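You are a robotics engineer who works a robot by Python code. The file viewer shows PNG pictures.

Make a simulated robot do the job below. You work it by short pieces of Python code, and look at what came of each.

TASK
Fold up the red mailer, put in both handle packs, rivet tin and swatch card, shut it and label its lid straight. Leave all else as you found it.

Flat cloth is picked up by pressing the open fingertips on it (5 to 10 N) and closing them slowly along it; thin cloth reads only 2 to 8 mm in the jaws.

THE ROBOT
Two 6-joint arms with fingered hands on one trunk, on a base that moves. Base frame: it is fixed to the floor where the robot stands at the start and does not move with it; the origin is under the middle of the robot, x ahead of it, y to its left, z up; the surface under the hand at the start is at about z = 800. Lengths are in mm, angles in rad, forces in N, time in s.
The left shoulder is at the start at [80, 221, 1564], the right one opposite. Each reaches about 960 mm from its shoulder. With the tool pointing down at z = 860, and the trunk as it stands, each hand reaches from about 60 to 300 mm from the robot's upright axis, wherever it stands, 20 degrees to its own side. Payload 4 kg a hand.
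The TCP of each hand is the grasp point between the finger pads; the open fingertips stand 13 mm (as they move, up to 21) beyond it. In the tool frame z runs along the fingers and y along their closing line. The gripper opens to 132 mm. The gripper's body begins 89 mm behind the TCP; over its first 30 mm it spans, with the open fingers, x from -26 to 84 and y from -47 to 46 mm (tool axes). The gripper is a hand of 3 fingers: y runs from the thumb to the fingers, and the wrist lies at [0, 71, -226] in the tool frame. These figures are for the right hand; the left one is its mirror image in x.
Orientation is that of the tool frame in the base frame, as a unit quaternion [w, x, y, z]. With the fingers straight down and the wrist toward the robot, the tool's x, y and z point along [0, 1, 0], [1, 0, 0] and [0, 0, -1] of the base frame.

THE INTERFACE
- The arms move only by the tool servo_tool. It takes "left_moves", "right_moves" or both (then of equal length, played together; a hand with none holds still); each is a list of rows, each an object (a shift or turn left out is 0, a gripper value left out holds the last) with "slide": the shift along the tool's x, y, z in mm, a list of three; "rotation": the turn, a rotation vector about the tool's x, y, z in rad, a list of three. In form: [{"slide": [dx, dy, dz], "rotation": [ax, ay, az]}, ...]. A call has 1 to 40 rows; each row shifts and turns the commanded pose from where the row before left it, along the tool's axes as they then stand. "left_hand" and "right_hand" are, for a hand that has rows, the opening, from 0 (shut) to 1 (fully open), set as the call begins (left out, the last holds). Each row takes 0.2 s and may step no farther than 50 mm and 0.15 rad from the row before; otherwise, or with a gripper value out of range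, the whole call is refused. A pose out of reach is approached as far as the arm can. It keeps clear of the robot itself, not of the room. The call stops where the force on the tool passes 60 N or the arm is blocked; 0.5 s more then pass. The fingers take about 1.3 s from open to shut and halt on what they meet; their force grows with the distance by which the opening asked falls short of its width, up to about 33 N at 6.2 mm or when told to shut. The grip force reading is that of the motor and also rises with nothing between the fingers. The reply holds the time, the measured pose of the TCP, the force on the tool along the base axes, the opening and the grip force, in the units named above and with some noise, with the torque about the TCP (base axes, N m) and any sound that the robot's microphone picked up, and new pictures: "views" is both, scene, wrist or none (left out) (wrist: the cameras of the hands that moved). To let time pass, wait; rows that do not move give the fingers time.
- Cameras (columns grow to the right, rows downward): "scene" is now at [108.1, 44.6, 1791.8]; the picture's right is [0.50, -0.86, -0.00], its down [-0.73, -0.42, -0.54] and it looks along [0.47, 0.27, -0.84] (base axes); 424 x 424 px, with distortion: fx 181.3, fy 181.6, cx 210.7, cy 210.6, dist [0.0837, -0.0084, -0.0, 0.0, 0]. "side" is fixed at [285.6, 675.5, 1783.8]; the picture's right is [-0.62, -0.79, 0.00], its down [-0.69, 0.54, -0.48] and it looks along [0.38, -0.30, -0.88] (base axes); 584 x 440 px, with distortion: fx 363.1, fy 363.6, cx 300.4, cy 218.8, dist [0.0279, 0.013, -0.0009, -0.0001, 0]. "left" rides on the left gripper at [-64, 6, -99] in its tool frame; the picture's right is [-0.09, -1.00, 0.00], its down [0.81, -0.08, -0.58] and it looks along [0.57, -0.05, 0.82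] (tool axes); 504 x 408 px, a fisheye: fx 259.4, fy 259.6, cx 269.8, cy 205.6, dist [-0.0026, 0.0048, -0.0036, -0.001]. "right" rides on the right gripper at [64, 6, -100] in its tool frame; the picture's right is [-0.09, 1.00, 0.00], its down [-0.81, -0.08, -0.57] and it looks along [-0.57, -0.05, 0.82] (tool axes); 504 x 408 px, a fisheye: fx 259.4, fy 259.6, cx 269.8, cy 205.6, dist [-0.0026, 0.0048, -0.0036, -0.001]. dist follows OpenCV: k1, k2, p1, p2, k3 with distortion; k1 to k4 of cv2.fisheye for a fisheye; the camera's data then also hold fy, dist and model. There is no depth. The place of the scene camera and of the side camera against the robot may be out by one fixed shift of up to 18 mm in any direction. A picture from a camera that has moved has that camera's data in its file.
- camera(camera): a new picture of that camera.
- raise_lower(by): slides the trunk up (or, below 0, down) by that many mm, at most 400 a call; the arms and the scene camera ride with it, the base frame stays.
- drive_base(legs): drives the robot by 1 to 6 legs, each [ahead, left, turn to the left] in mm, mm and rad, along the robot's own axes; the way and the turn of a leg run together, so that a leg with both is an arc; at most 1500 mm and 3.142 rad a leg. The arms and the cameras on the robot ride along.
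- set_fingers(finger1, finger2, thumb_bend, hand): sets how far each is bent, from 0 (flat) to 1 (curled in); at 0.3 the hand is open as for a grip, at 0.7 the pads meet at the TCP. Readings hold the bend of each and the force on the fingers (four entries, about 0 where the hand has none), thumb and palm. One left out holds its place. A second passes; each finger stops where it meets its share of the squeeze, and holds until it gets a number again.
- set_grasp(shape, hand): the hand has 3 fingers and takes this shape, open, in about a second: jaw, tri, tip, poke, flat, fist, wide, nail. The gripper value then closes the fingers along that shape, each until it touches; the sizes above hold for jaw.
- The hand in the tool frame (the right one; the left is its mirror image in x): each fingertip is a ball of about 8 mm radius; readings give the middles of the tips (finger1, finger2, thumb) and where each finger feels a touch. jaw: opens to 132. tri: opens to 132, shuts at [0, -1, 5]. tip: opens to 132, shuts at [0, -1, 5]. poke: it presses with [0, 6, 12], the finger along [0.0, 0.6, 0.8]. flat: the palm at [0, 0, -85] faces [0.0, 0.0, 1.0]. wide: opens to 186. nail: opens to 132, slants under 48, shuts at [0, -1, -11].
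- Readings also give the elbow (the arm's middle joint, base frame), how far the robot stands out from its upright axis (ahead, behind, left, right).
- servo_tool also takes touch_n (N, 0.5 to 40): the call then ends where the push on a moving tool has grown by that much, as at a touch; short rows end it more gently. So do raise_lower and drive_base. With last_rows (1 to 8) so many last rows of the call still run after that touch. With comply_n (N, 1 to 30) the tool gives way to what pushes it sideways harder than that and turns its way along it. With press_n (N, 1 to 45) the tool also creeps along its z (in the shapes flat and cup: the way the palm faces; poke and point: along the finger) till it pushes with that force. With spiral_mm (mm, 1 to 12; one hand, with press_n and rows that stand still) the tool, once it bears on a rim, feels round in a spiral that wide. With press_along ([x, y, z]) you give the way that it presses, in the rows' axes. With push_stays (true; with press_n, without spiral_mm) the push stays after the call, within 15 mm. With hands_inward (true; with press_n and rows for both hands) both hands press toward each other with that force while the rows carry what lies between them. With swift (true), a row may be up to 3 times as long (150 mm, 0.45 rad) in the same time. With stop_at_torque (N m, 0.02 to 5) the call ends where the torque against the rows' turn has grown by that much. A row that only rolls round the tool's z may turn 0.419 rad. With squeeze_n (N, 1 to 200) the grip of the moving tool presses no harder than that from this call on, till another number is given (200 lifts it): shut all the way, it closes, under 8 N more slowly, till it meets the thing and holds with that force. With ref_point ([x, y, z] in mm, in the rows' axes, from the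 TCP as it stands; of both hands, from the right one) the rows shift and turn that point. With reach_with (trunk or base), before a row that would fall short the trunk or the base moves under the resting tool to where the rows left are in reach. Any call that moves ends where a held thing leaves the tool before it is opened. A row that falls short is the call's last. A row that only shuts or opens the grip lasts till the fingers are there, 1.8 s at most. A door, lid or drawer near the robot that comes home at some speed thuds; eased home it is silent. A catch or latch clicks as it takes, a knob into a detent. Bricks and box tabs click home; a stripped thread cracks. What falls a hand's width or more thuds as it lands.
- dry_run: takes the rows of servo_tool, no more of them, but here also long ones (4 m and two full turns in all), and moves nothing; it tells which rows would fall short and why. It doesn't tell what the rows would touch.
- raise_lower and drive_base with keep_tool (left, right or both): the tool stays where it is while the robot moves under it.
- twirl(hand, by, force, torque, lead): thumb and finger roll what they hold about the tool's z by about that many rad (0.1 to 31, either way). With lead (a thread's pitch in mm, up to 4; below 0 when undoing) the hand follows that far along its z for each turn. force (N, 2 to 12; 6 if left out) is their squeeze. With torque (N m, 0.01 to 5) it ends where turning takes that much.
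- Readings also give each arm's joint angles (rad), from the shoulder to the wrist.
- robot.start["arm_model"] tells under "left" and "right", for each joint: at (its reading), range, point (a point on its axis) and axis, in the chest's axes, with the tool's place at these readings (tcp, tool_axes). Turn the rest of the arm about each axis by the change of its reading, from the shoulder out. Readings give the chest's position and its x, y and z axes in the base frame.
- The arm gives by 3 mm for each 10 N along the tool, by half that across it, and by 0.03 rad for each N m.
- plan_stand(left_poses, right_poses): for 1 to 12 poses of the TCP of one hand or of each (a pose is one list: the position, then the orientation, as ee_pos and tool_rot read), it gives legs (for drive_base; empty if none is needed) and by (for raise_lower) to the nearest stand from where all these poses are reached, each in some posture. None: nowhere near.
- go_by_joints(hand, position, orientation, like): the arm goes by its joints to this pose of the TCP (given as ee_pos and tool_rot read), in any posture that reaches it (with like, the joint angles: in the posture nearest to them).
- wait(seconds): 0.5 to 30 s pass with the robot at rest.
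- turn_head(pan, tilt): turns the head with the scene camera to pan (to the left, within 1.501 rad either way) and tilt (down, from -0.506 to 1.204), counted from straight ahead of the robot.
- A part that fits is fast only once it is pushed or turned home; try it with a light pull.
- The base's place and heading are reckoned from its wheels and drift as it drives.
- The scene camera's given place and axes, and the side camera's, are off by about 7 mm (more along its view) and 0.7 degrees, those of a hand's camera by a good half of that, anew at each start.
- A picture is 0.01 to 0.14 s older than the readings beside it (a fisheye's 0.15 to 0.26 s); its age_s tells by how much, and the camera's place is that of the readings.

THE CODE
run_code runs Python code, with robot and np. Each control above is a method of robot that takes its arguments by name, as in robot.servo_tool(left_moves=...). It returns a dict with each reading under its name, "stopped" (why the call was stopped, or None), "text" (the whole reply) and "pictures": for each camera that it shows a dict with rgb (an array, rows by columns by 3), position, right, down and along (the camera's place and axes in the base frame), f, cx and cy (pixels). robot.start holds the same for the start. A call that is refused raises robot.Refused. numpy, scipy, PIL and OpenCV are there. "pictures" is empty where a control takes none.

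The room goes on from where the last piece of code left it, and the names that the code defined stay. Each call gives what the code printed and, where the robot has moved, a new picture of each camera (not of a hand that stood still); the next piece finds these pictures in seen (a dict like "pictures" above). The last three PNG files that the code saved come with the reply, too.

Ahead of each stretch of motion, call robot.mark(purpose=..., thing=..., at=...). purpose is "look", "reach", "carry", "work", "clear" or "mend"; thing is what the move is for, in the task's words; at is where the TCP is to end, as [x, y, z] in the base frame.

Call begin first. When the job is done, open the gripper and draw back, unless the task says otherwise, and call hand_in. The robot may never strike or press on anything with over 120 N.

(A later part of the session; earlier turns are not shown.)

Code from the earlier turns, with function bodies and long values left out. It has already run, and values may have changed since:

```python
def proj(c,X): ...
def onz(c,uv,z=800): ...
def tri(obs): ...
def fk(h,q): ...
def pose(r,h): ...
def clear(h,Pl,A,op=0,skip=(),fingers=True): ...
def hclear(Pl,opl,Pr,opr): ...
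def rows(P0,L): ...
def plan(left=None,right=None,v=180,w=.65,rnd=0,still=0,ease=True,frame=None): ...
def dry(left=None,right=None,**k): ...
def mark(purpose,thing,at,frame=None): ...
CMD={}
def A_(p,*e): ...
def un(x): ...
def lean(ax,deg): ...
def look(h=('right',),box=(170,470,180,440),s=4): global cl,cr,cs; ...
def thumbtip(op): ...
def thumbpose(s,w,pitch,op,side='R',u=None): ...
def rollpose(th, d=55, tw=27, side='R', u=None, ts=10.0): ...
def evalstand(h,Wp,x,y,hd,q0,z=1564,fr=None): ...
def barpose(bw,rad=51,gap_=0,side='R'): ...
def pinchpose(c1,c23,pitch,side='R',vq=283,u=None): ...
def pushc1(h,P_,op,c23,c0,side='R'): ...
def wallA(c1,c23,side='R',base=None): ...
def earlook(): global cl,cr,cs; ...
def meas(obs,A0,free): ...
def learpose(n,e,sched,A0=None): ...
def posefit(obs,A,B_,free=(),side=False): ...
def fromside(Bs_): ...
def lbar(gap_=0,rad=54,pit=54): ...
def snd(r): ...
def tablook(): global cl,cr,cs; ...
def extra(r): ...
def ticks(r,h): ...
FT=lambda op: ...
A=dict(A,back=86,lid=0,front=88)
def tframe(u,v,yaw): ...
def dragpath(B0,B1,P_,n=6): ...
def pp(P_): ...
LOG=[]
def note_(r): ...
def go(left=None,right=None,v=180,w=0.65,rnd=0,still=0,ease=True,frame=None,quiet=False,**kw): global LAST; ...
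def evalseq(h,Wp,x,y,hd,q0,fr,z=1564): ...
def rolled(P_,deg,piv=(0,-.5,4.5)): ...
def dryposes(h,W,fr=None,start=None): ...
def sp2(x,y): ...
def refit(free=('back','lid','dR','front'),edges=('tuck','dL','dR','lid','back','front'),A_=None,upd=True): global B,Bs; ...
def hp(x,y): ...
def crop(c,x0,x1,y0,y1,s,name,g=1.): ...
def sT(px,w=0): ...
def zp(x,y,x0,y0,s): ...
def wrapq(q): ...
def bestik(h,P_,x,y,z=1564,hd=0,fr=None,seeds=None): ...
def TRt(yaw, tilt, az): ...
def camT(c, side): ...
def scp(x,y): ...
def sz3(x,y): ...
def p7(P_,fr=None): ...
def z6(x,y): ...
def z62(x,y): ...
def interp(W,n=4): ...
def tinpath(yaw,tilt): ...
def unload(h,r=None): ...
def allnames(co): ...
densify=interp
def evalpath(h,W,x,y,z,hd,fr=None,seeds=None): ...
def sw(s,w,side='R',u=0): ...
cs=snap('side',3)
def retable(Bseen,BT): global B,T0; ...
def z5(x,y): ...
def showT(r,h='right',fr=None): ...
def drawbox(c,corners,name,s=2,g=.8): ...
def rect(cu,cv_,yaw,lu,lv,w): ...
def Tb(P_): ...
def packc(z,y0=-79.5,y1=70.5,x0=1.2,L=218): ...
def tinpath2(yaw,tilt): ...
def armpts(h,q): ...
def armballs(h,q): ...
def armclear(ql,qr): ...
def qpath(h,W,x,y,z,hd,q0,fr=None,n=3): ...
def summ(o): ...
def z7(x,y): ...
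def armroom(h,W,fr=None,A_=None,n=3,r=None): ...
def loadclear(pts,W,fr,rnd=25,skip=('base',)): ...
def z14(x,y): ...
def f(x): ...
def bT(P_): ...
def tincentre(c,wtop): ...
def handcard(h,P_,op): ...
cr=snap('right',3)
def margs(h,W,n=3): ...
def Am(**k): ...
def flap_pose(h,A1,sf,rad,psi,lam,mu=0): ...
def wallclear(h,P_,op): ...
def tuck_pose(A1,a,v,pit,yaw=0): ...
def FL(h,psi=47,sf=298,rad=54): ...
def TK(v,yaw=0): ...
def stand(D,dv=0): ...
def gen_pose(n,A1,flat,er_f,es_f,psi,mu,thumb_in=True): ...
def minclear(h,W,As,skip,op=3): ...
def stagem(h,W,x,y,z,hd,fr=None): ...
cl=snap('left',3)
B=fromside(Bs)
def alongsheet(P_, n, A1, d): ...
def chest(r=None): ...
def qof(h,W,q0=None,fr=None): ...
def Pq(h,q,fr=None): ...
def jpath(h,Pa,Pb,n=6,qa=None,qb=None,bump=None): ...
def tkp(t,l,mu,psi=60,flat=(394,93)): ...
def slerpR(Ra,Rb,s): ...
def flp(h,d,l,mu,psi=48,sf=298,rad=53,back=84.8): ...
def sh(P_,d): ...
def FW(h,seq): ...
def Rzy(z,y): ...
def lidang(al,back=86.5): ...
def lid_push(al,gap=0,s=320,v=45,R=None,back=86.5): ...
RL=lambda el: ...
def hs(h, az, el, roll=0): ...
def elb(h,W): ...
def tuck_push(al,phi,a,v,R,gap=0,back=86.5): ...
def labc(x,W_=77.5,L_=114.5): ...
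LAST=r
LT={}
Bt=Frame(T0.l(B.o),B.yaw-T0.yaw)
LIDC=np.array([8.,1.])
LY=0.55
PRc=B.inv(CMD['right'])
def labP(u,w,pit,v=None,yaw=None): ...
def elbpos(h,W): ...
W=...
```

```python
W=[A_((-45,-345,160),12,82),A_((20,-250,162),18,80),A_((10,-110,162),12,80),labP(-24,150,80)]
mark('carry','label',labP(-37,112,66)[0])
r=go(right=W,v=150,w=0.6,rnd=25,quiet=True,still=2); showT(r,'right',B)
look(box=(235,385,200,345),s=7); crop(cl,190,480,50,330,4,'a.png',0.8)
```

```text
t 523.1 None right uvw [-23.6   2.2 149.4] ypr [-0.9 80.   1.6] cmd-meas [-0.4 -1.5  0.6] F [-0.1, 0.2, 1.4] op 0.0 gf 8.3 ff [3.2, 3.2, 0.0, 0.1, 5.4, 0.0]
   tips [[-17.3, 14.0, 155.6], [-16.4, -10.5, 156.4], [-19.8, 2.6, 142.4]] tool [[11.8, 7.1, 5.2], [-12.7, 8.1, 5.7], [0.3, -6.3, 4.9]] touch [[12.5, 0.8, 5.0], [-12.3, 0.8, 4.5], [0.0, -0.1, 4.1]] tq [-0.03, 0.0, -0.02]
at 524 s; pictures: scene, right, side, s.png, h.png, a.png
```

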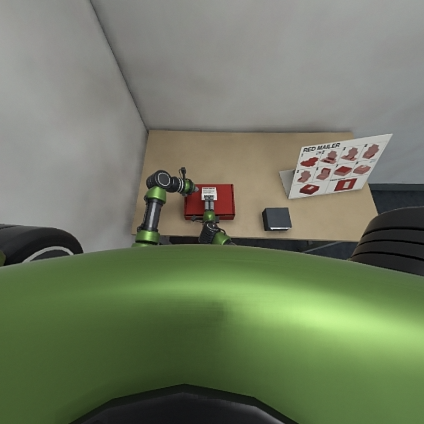

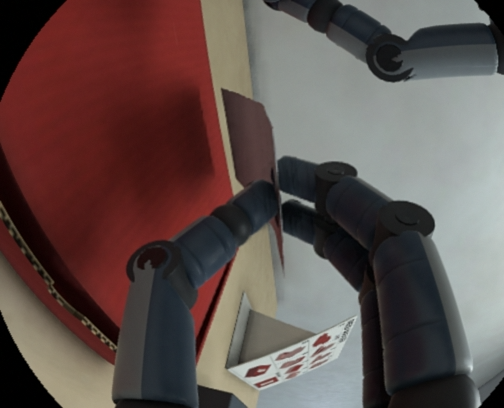

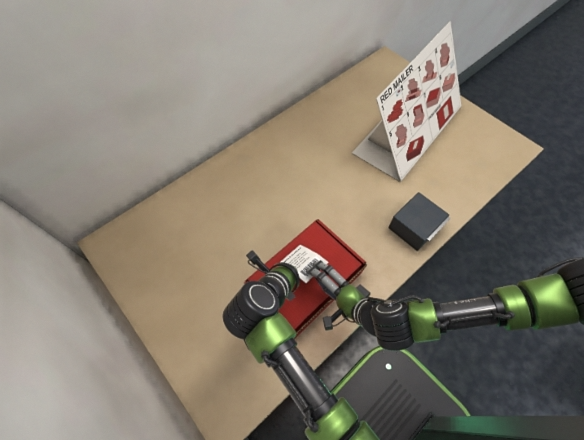

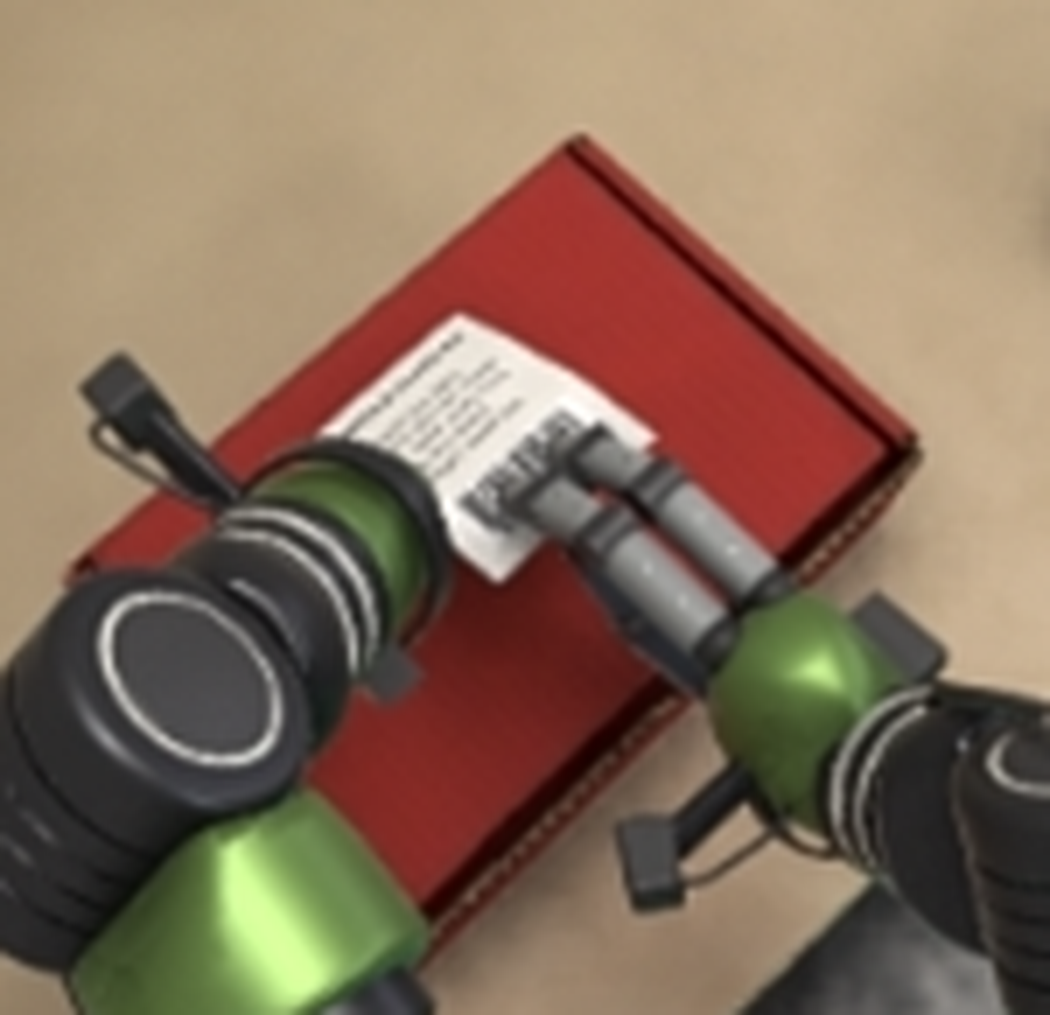

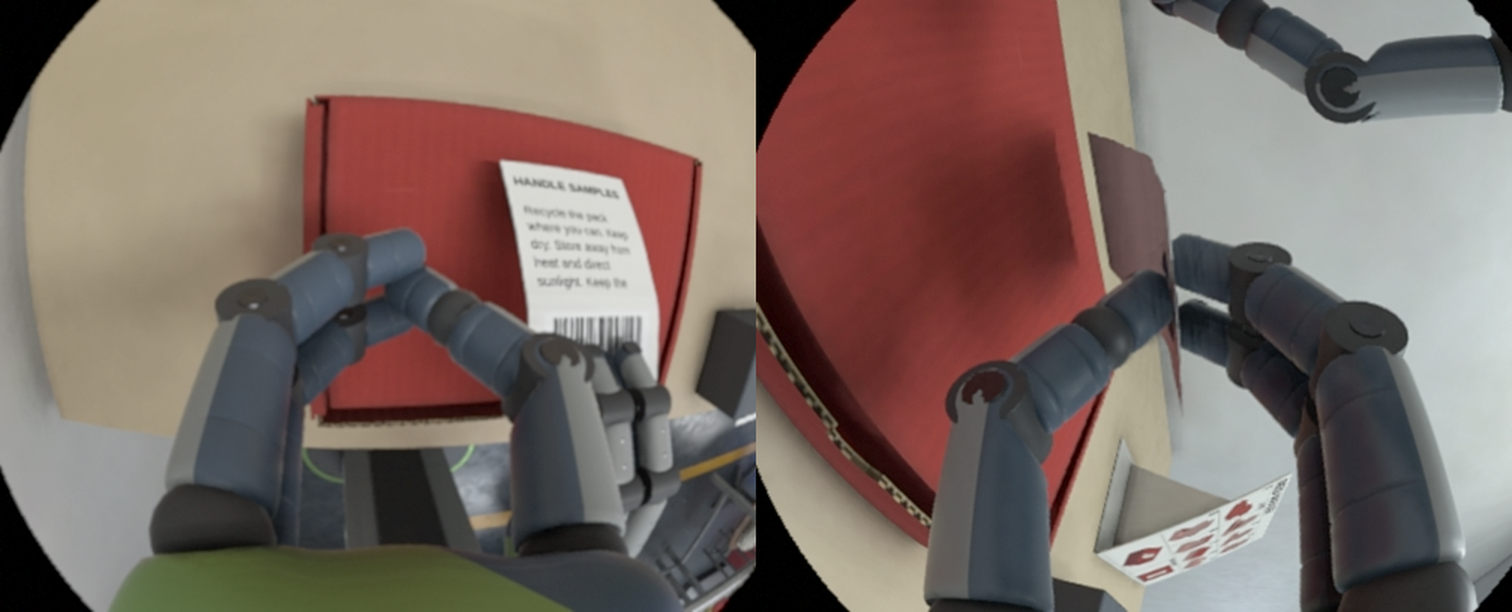

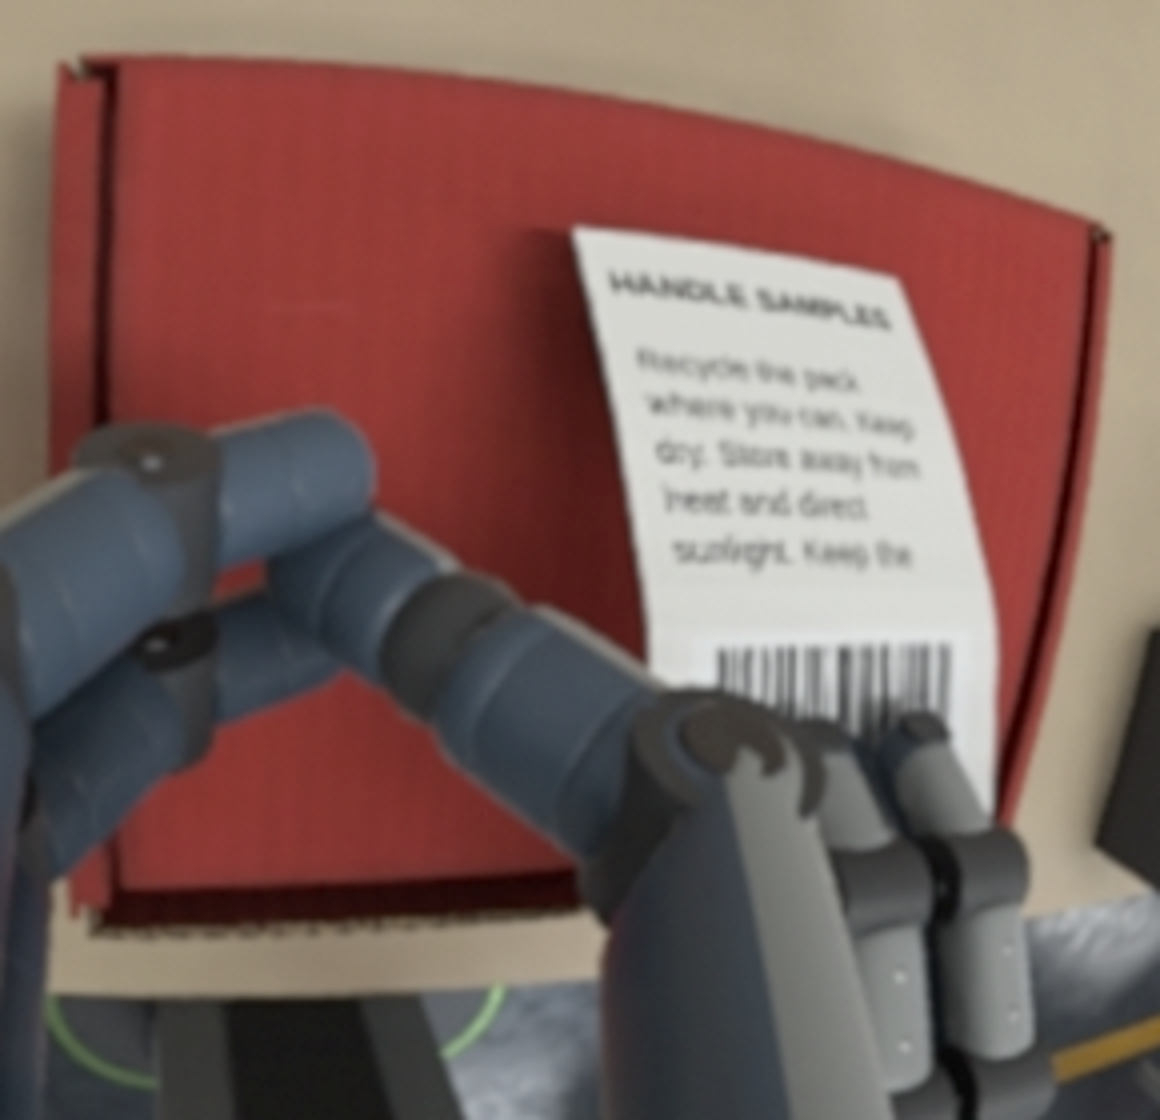

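```python
cL=camT(cl,False); cS=camT(cs,True); cR=camT(cr,False)
fl_l=zp(570,226,190,50,4); fr_l=zp(897,277,190,50,4)
X1,e1=tri([(cL,fl_l),(cR,zp(366,194,130,40,4))]); X2,e2=tri([(cL,fr_l),(cS,zp(458,310,235,200,7))]); X3,e3=tri([(cL,fr_l),(cR,zp(423,552,130,40,4))])
print(Bt.l(X1).round(1),np.round(e1,1),Bt.l(X2).round(1),np.round(e2,1),Bt.l(X3).round(1),np.round(e3,1))
for w_ in (98,101,104):
    a=Bt.l(onz(cL,fl_l,w_)); b=Bt.l(onz(cL,fr_l,w_)); print(w_,a.round(1),b.round(1),np.linalg.norm(a-b).round(1),'mid',((a+b)/2).round(1),'yaw',round(float(np.degrees(np.arctan2(*(a-b)[[1,0]]))-90),2))
Pm=B.inv(pose(LAST,'right')); print([(Pm[0]+Pm[1]@LT[k]).round(1) for k in LT], 'hand x dir',np.degrees(np.arctan2(Pm[1][1,0],Pm[1][0,0]))-90, 'x tilt',np.degrees(np.arcsin(Pm[1][2,0])))
a=Bt.l(onz(cS,zp(500,583,235,200,7),151.5)); b=Bt.l(onz(cS,zp(658,437,235,200,7),151.5)); print('near edge side',a.round(1),b.round(1),round(float(np.degrees(np.arctan2(*(a-b)[[1,0]]))-90),2))
```

```text
[ 66.5  41.8 103.6] [1.6 1.6] [ 67.9 -37.5  95.5] [0.7 0.7] [ 67.5 -33.7 102.4] [1. 1.]
98 [67.  41.3 98. ] [ 68.2 -35.9  98. ] 77.3 mid [67.6  2.7 98. ] yaw 0.84
101 [ 66.7  42.5 101. ] [ 67.8 -33.5 101. ] 76.0 mid [ 67.3   4.5 101. ] yaw 0.84
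104 [ 66.4  43.7 104. ] [ 67.5 -31.1 104. ] 74.7 mid [ 66.9   6.3 104. ] yaw 0.84
[array([ 64. ,  41.3, 102.3]), array([ 65.2, -33.7, 101.9])] hand x dir 0.6837787432277054 x tilt 0.2843094097916245
near edge side [-34.7  38.9 151.5] [-33.9 -37.2 151.5] 0.59
at 524 s; pictures: none, as the robot has not moved
```

```python
def lpress(u,v,gap,el=72):
    R=RL(el); return (np.array([u,v,80+8.7+gap])-R@np.array([11.6,2.7,4.1]),R)
LYc=0.4
WR=[A_((-24.2,0.0,128),LYc,80),A_((-27.5,-0.1,120),LYc,73),A_((-30.5,-0.2,114),LYc,66)]
WL=[(np.array([45,55,150.]),RL(72)),lpress(47,2,22)]
print([hclear(l,0,WR[-1],0) for l in densify([B.inv(CMD['left'])]+WL+[lpress(47,2,0),lpress(20,2,0)],2)])
print(clear('right',WR[-1],A,0)[:2])
d=dry(left=WL,right=WR); assert 'every row' in d,d
r=go(left=WL,right=WR,v=60,w=0.3,rnd=4,quiet=True,still=1); showT(r,'right',B); showT(r,'left',B)
look(box=(235,385,200,345),s=7); crop(cl,120,480,30,330,3,'a.png',0.8)
```

```text
[(59, 'thp', 'f1p'), (58, 'thm', 'f1m'), (61, 'thm', 'f1d'), (52, 'f1d', 'f1d'), (47, 'cam', 'f1p'), (37, 'cam', 'f1p'), (26, 'cam', 'f1p'), (23, 'cam', 'f1p'), (20, 'body', 'f1p')]
[(3, 'thp', 'lid'), (3, 'thp', 'tuck')]
t 529.2 None right uvw [-29.7   0.4 114.9] ypr [-0.1 65.9  0.7] cmd-meas [-0.8 -0.6 -0.9] F [-0.2, -1.0, -0.6] op 0.0 gf 8.1 ff [3.3, 3.3, 0.1, 0.0, 5.5, 0.0]
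   tips [[-22.2, 12.2, 119.4], [-21.1, -12.3, 120.0], [-27.8, 0.7, 107.2]] tool [[11.8, 7.1, 5.2], [-12.7, 8.1, 5.7], [0.3, -6.3, 4.9]] touch [[11.4, 1.3, 3.9], [-11.7, 1.1, 4.2], [-0.1, -0.5, 3.2]] tq [0.0, 0.01, 0.01]
t 529.2 None left uvw [ 54.9  -0.4 118.1] ypr [ 87.9  -6.4 -18.5] cmd-meas [1.8 0.2 0.3] F [0.0, -0.7, 0.1] op 0.0 gf 18.0 ff [0.0, 0.1, 0.0, 0.0, 0.0, 0.0]
   tips [[67.6, 2.3, 117.8], [45.2, 1.8, 110.3], [55.1, -1.8, 116.3]] tool [[-12.0, 3.1, 4.0], [11.6, 2.7, 4.1], [0.4, -1.2, 2.0]] touch None tq [0.03, 0.0, 0.0]
at 530 s; pictures: scene, right, left, side, s.png, h.png, a.png
```

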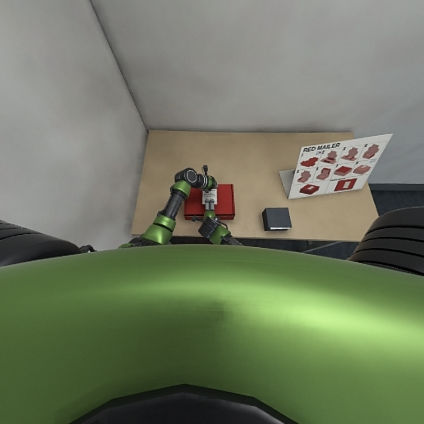

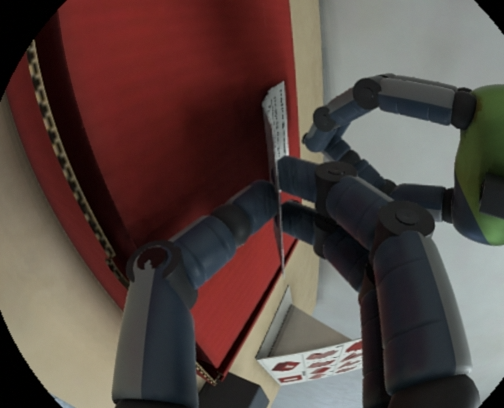

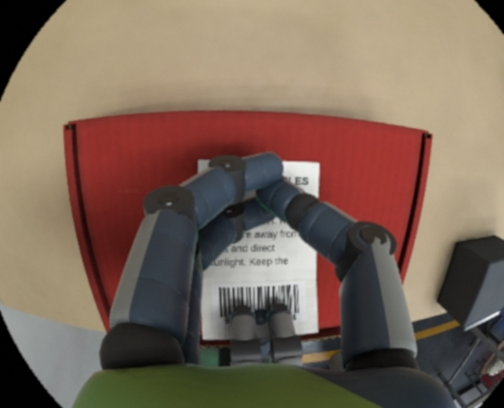

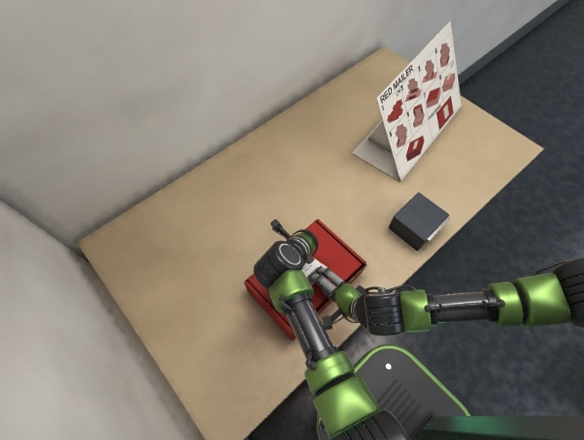

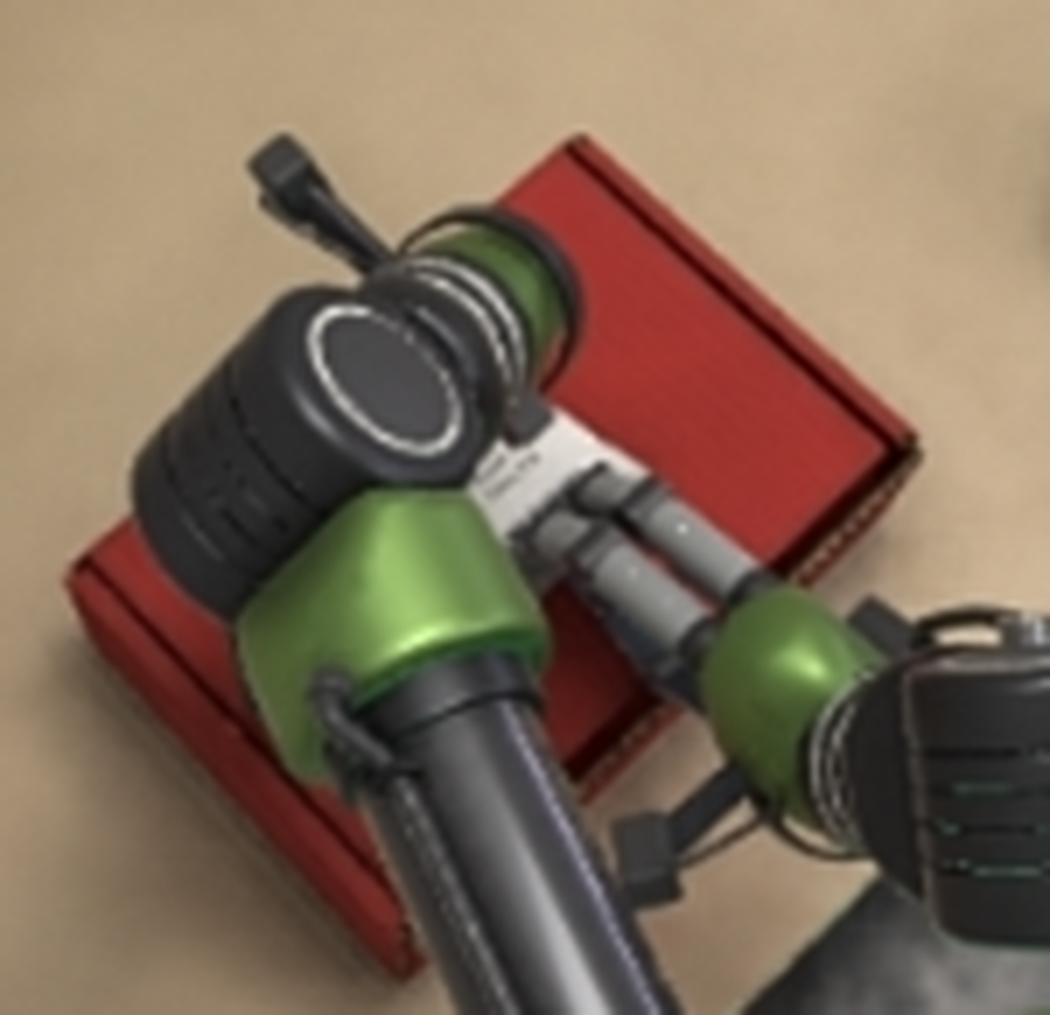

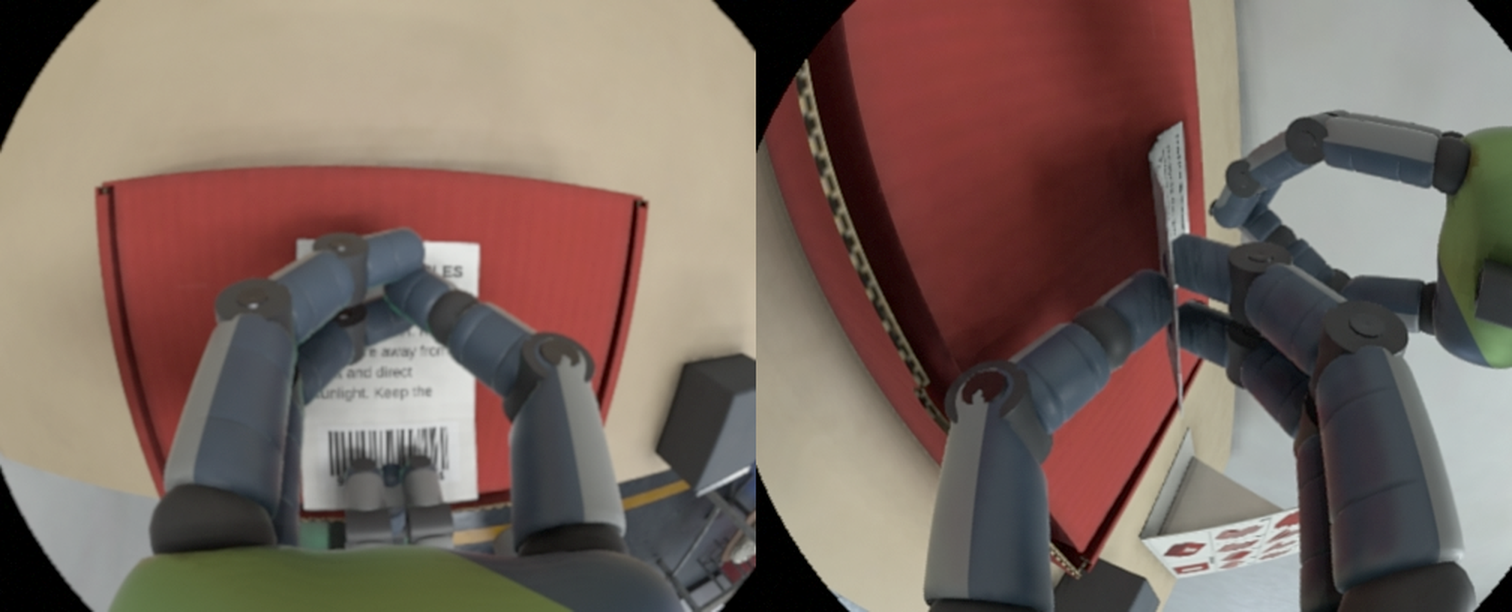

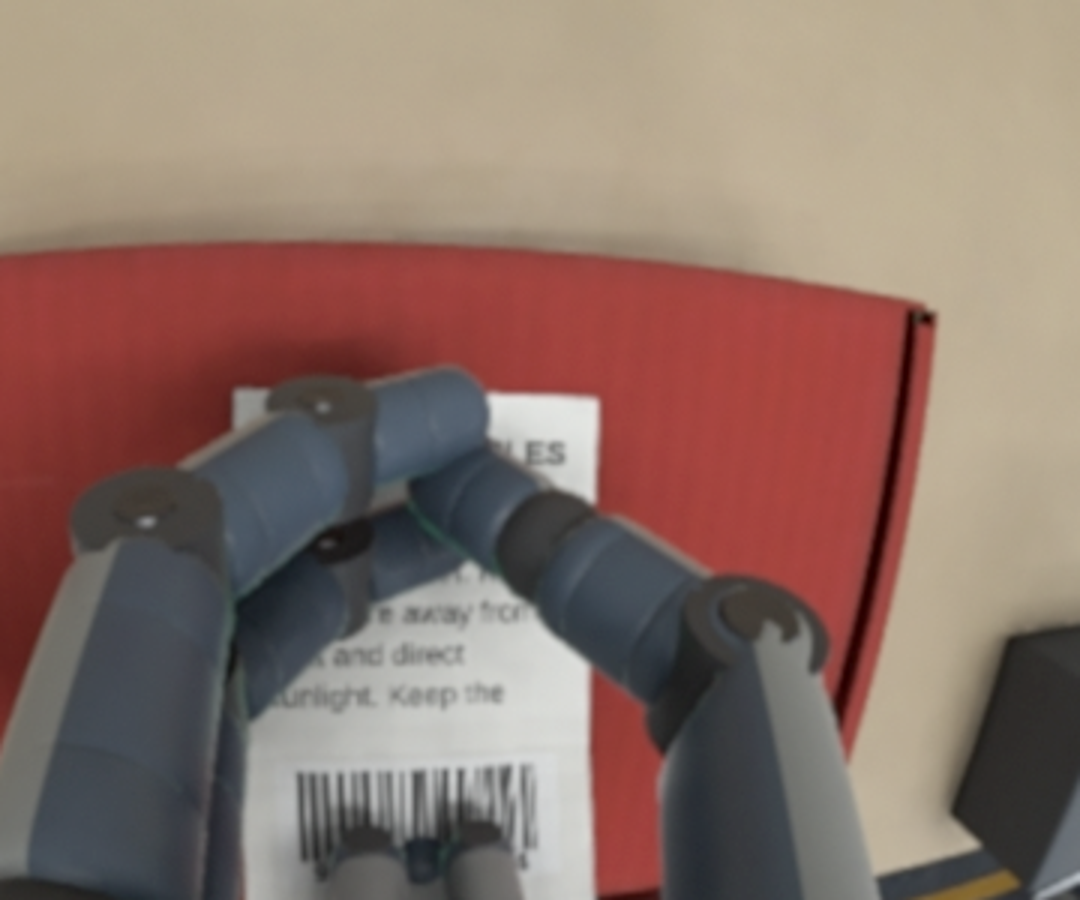

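```python
def subedge(c,P0_,P1_,wz,n=25,rng=3.0,chan=None,frame=None):
    # finds the strongest colour edge near a model line on plane w=wz; returns points in the box frame
    import scipy.ndimage as ndi
    im=c['rgb'].astype(float); g=im[...,1] if chan is None else chan(im); out=[]
    P0_=np.array(P0_,float); P1_=np.array(P1_,float); d=(P1_-P0_)/np.linalg.norm(P1_-P0_); nn=np.array([-d[1],d[0]])
    ts=np.linspace(-rng,rng,61)
    for s in np.linspace(0,1,n):
        Q=P0_+(P1_-P0_)*s+ts[:,None]*nn; X=np.array([Bt.pose(np.r_[q,wz],np.eye(3))[0] for q in Q]); uv=proj(c,X)
        val=ndi.map_coordinates(g,[uv[:,1],uv[:,0]],order=3); gr=np.abs(np.gradient(ndi.gaussian_filter1d(val,4)))
        k=np.argmax(gr); 
        if 3<k<57:
            w_=np.clip(gr-0.5*gr[k],0,None); t=(w_*ts).sum()/w_.sum(); out.append(P0_+(P1_-P0_)*s+t*nn)
    return np.array(out)
def lineang(Q,axis):
    if axis=='v': k=np.polyfit(Q[:,1],Q[:,0],1); return round(float(-np.degrees(np.arctan(k[0]))),2),round(float(k[1]),1),len(Q)
    k=np.polyfit(Q[:,0],Q[:,1],1); return round(float(np.degrees(np.arctan(k[0]))),2),round(float(k[1]),1),len(Q)
cL=camT(cl,False)
a=Bt.l(onz(cL,zp(232,389,120,30,3),80.5)); b=Bt.l(onz(cL,zp(600,398,120,30,3),80.5)); print(a.round(1),b.round(1),np.linalg.norm(a-b).round(1),round(float(np.degrees(np.arctan2(*(a-b)[[1,0]]))-90),2))
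Q=np.vstack([subedge(cL,(b[0],b[1]+3),(b[0],b[1]+18),80.5,12),subedge(cL,(a[0],a[1]-2),(a[0],a[1]-6),80.5,6)]); print('label far edge',lineang(Q,'v'))
Q=subedge(cL,(96,-110),(95,110),80.5,60,5); print('lid back edge',lineang(Q,'v'))
for p in ((108*2/3,180*2/3),(637*2/3,198*2/3)): print(Bt.l(onz(cL,p,80.5)).round(1))
```

```text
[68.9 38.3 80.5] [ 69.2 -39.6  80.5] 78.0 0.21
label far edge (0.3, 69.2, 18)
lid back edge (0.45, 99.4, 60)
[ 98.4 128.5  80.5]
[  99.4 -125.1   80.5]
at 530 s; pictures: none, as the robot has not moved
```

```python
mark('work','label',lpress(55,1,0)[0])
r=go(left=[lpress(56,1,4)],v=60,quiet=True)
r=go(left=[lpress(56,1,-6)],v=20,quiet=True,ease=False,touch_n=4); showT(r,'left',B)
r=note_(robot.servo_tool(left_moves=[{}]*4,press_n=7)); LAST=r; showT(r,'left',B); showT(r,'right',B)
look(box=(235,385,200,345),s=7)
```

```text
>> ["stopped in row 3 (left hand): the force on the tool changed by as much as was asked; the commanded pose now lies on the row's line, as far along as the tool got"]
t 532.5 stopped in row 3 (left hand): the force on the tool changed by as much as was asked; the commanded pose now lies on the row's line, as far along as the tool got left uvw [66.1 -1.  97.9] ypr [ 87.8  -6.3 -18.5] cmd-meas [0. 0. 0.] F [-0.4, 0.2, 1.0] op 0.0 gf 18.5 ff [0.1, 0.0, 0.0, 0.0, 0.1, 0.0]
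   tips [[78.9, 1.6, 97.6], [56.5, 1.2, 90.1], [66.3, -2.4, 96.1]] tool [[-12.0, 3.1, 4.0], [11.6, 2.7, 4.1], [0.4, -1.2, 2.0]] touch None tq [0.0, 0.0, 0.02]
t 533.5 None left uvw [66.3 -1.5 97.7] ypr [ 87.8  -6.3 -18.5] cmd-meas [-0.2  0.5  0.2] F [-1.7, 1.8, 5.9] op 0.0 gf 17.8 ff [0.0, 0.0, 0.0, 0.0, 0.1, 0.0]
   tips [[79.1, 1.1, 97.4], [55.9, -0.9, 91.6], [66.5, -3.0, 95.9]] tool [[-12.0, 3.1, 4.0], [11.8, 0.9, 2.5], [0.4, -1.2, 2.0]] touch None tq [-0.05, 0.1, -0.03]
t 533.5 None right uvw [-29.7   0.6 114.7] ypr [-0.1 65.9  0.7] cmd-meas [-0.8 -0.8 -0.7] F [0.8, 0.6, -0.7] op 0.0 gf 8.5 ff [2.7, 3.4, 0.0, 0.0, 5.8, 0.0]
   tips [[-22.2, 12.4, 119.2], [-22.5, -11.4, 117.7], [-27.8, 0.9, 107.0]] tool [[11.8, 7.1, 5.2], [-12.0, 5.6, 5.2], [0.3, -6.3, 4.9]] touch [[12.1, 0.5, 3.3], [-12.3, 0.0, 3.7], [0.3, -0.3, 5.5]] tq [0.0, -0.02, 0.01]
at 534 s; pictures: scene, left, side, s.png, h.png
```

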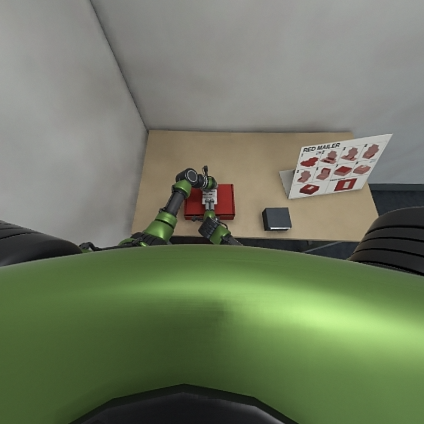

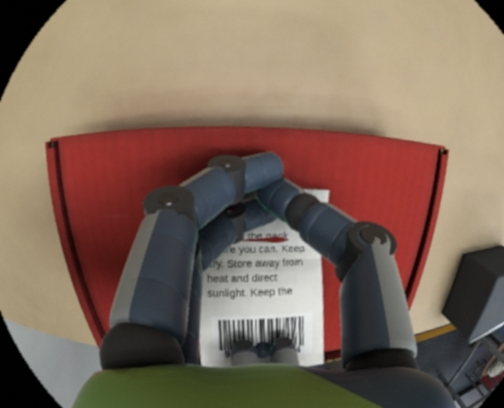

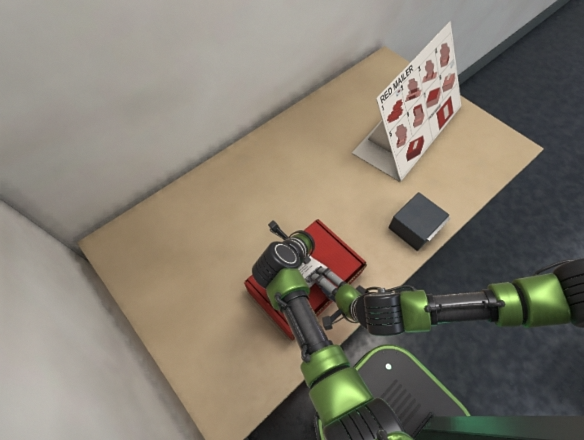

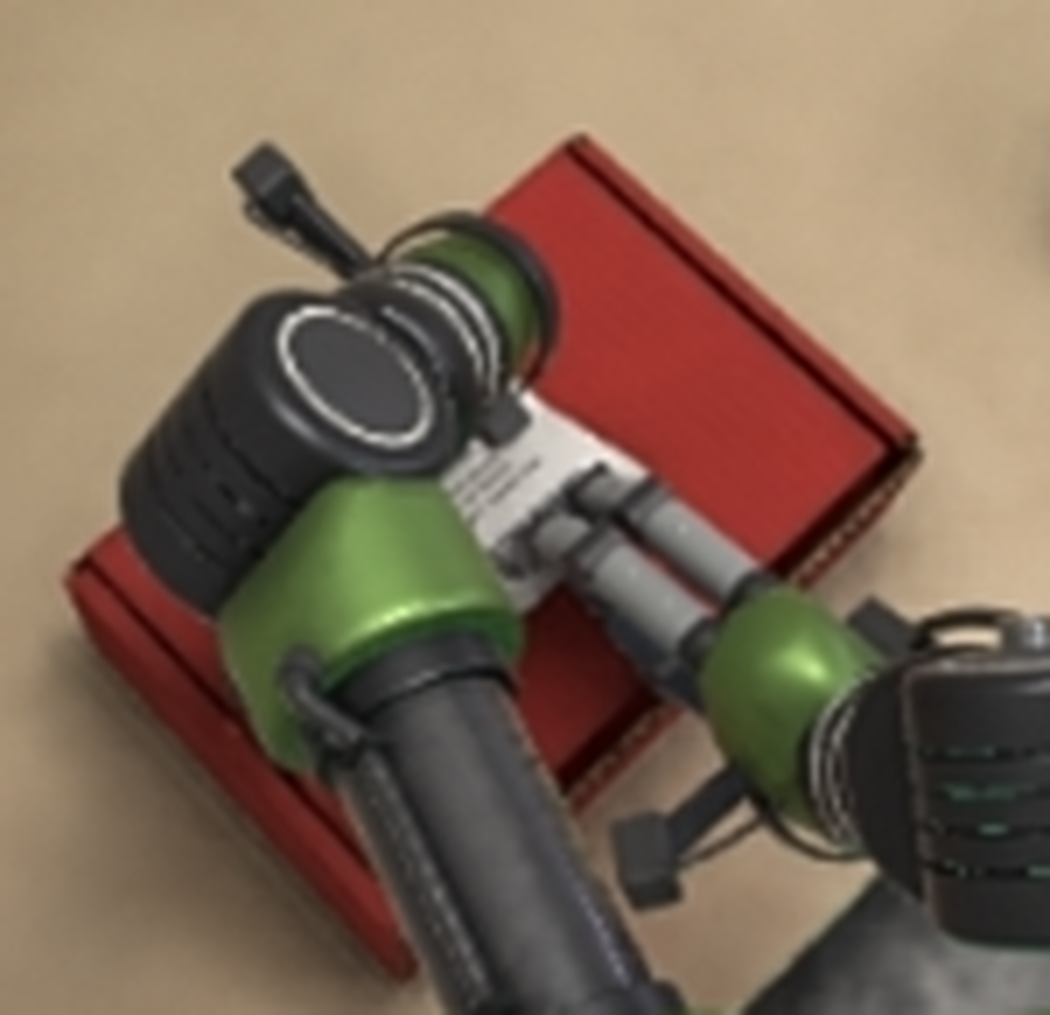

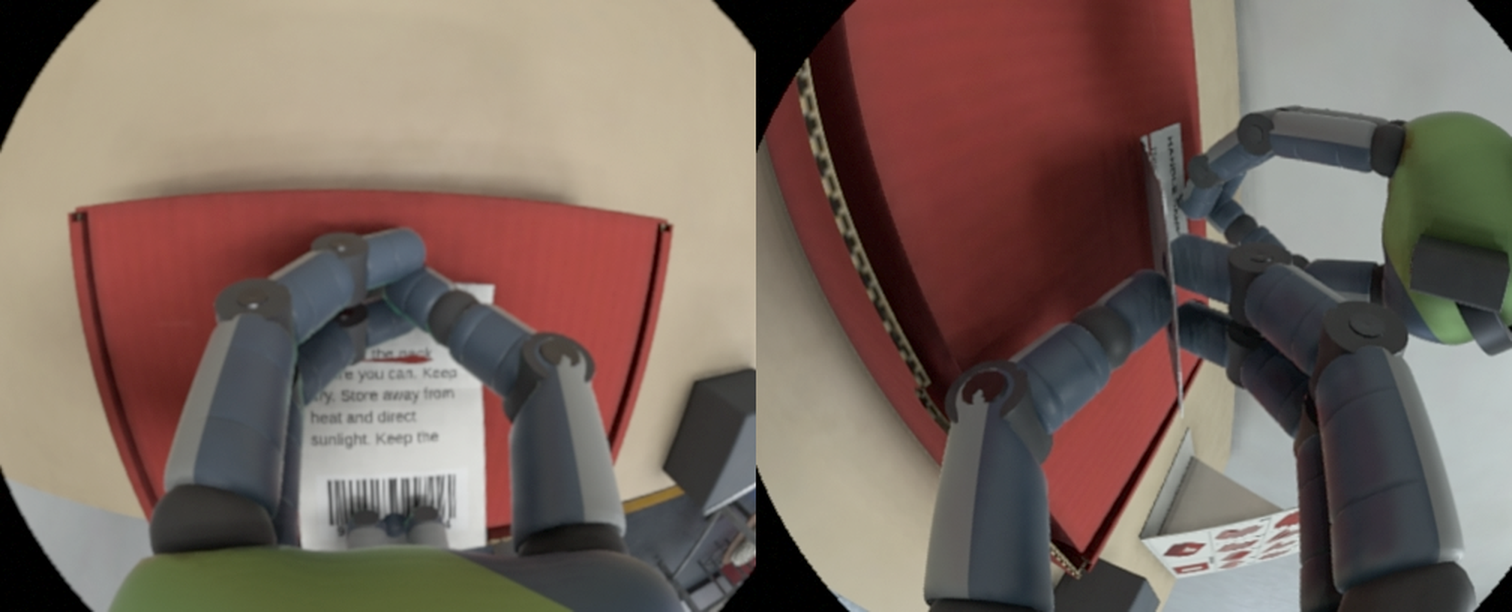

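```python
p,R=B.inv(CMD['right'])
W=[(p+[0,0,4],R),(p+[-22,-1,8],R),(p+[-50,-8,14],R)]
print([clear('right',w_,A,12)[0] for w_ in W],elb('right',[(p,R)]+W))
d=dry(right=W); assert 'every row' in d,d
mark('clear','label',W[-1][0])
r=go(right=W[:1],v=15,quiet=True,right_hand=12/186,ease=False)
r=go(right=W[1:],v=70,quiet=True,rnd=8,still=1); showT(r,'right',B); showT(r,'left',B)
look(box=(235,385,200,345),s=7)
```

```text
[(4, 'thm', 'lid'), (11, 'thm', 'front'), (19, 'thm', 'front')] [86, 86, 85, 81, 77, 71, 80]
t 536.3 None right uvw [-81.9  -8.1 127.7] ypr [-0.2 66.   1. ] cmd-meas [ 1.4 -0.1  0.3] F [-0.4, 0.2, -0.1] op 11.4 gf 0.1 ff [0.0, 0.0, 0.1, 0.0, 1.1, 0.0]
   tips [[-72.3, 3.5, 138.2], [-72.0, -19.5, 137.5], [-84.5, -8.1, 112.9]] tool [[11.5, 13.4, 4.7], [-11.5, 12.9, 4.9], [-0.1, -14.6, 3.7]] touch [None, None, [-0.3, -6.4, 4.3]] tq [0.01, -0.03, 0.01]
t 536.3 None left uvw [66.  -1.9 95.7] ypr [ 87.8  -6.5 -18.2] cmd-meas [0.2 0.9 2.2] F [-1.6, 1.0, 4.1] op 0.0 gf 17.6 ff [0.1, 0.1, 0.0, 0.0, 0.0, 0.1]
   tips [[78.7, 0.7, 95.3], [55.6, -1.3, 89.6], [66.2, -3.3, 93.9]] tool [[-12.0, 3.1, 4.0], [11.8, 0.9, 2.5], [0.4, -1.2, 2.0]] touch None tq [-0.01, 0.06, -0.06]
at 536 s; pictures: scene, right, side, s.png, h.png
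```

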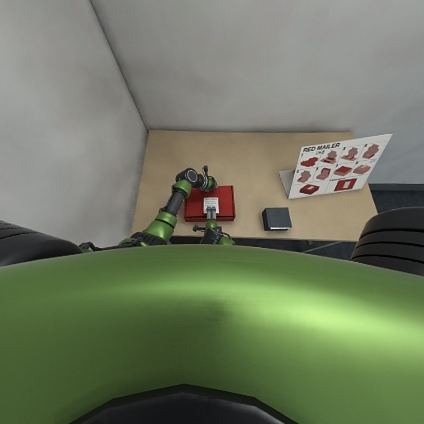

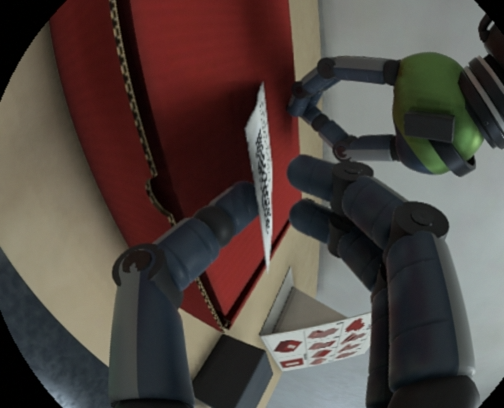

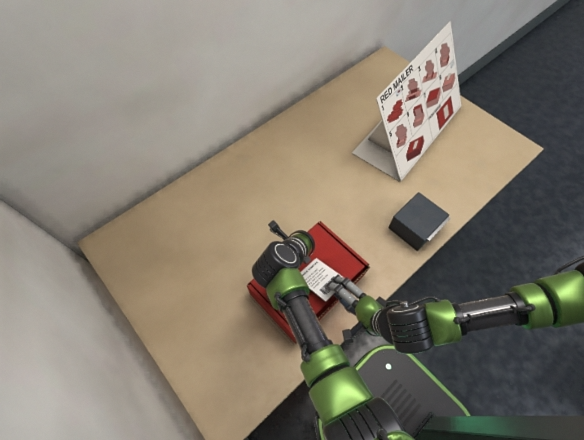

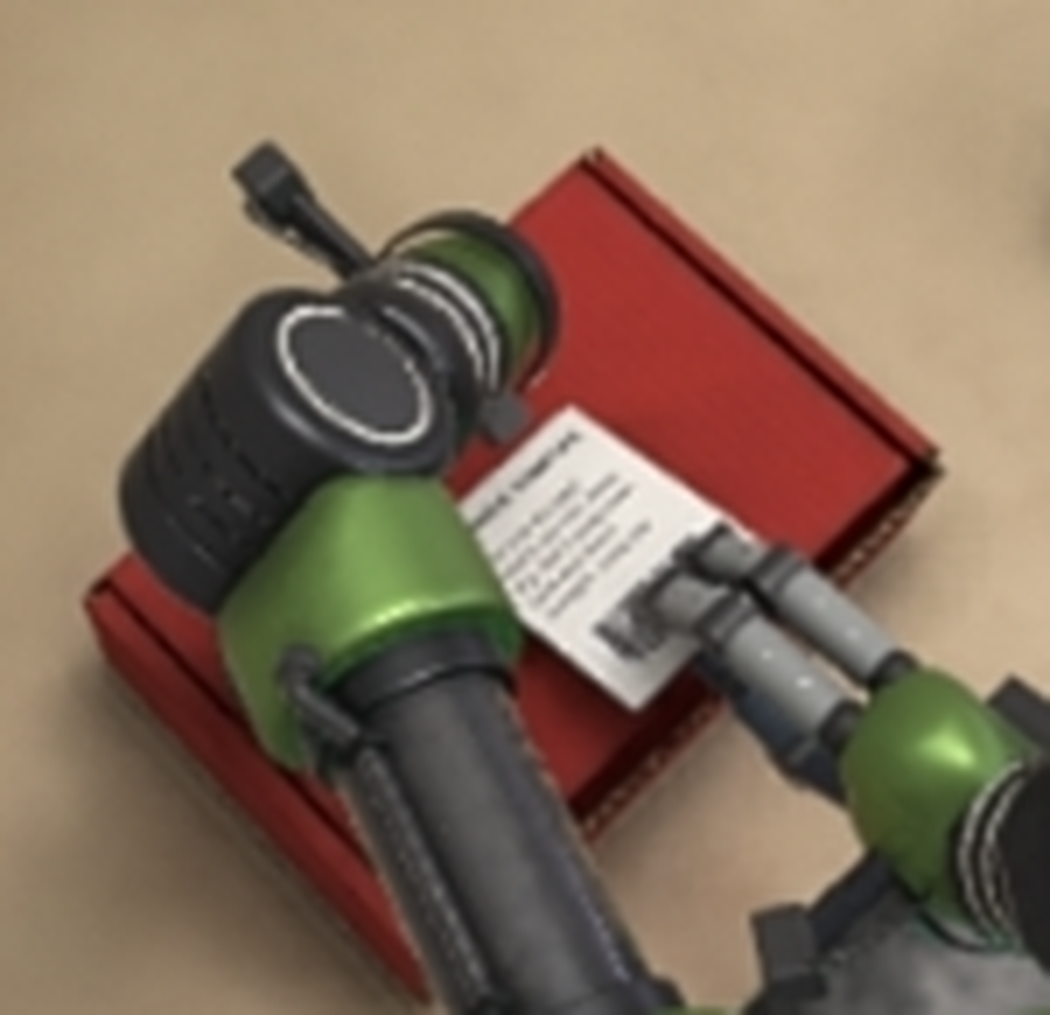

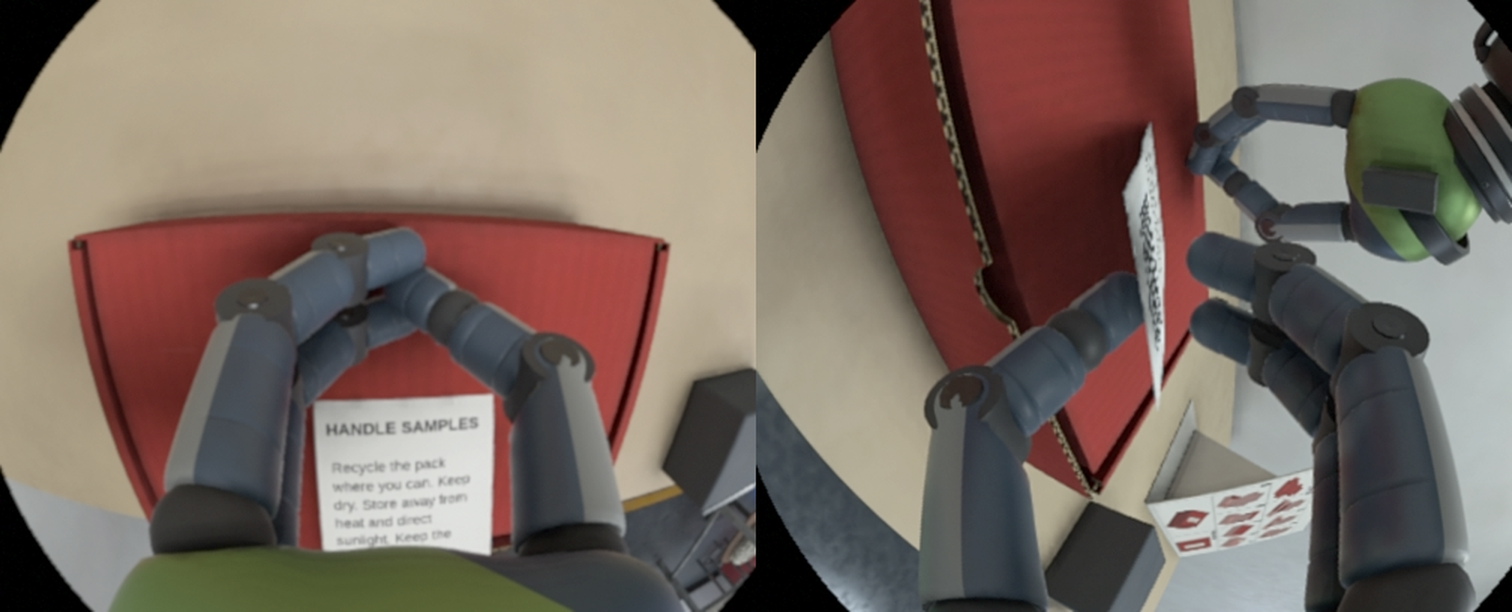

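```python
r=note_(robot.wait(seconds=0.6)); LAST=r; showT(r,'right',B); showT(r,'left',B)
look(box=(235,385,200,350),s=7)
crop(cr,90,370,0,340,4,'a.png',0.7); crop(cl,30,470,120,380,3,'b.png',0.8)
print(LOG[-6:])
```

```text
t 537.0 None right uvw [-81.8  -8.1 127.7] ypr [-0.2 66.   1. ] cmd-meas [ 1.3 -0.1  0.3] F [-0.6, -0.2, -0.1] op 12.3 gf 0.1 ff [0.0, 0.0, 0.1, 0.0, 0.9, 0.0]
   tips [[-72.2, 3.4, 138.2], [-71.9, -19.5, 137.5], [-84.4, -8.1, 112.9]] tool [[11.5, 13.4, 4.7], [-11.5, 12.9, 4.9], [-0.1, -14.6, 3.7]] touch [None, None, [0.8, -7.8, 3.8]] tq [0.01, 0.0, 0.0]
t 537.0 None left uvw [66.  -1.9 95.7] ypr [ 87.8  -6.5 -18.2] cmd-meas [0.2 0.9 2.2] F [-1.3, 0.8, 3.8] op 0.0 gf 18.3 ff [0.1, 0.0, 0.0, 0.1, 0.0, 0.1]
   tips [[78.7, 0.7, 95.3], [55.6, -1.3, 89.6], [66.2, -3.3, 93.9]] tool [[-12.0, 3.1, 4.0], [11.8, 0.9, 2.5], [0.4, -1.2, 2.0]] touch None tq [0.0, 0.06, -0.01]
[(531.3, []), (532.5, ["stopped in row 3 (left hand): the force on the tool changed by as much as was asked; the commanded pose now lies on the row's line, as far along as the tool got"]), (533.5, []), (534.5, []), (536.3, []), (537.0, [])]
at 537 s; pictures: scene, side, h.png, a.png, b.png
```

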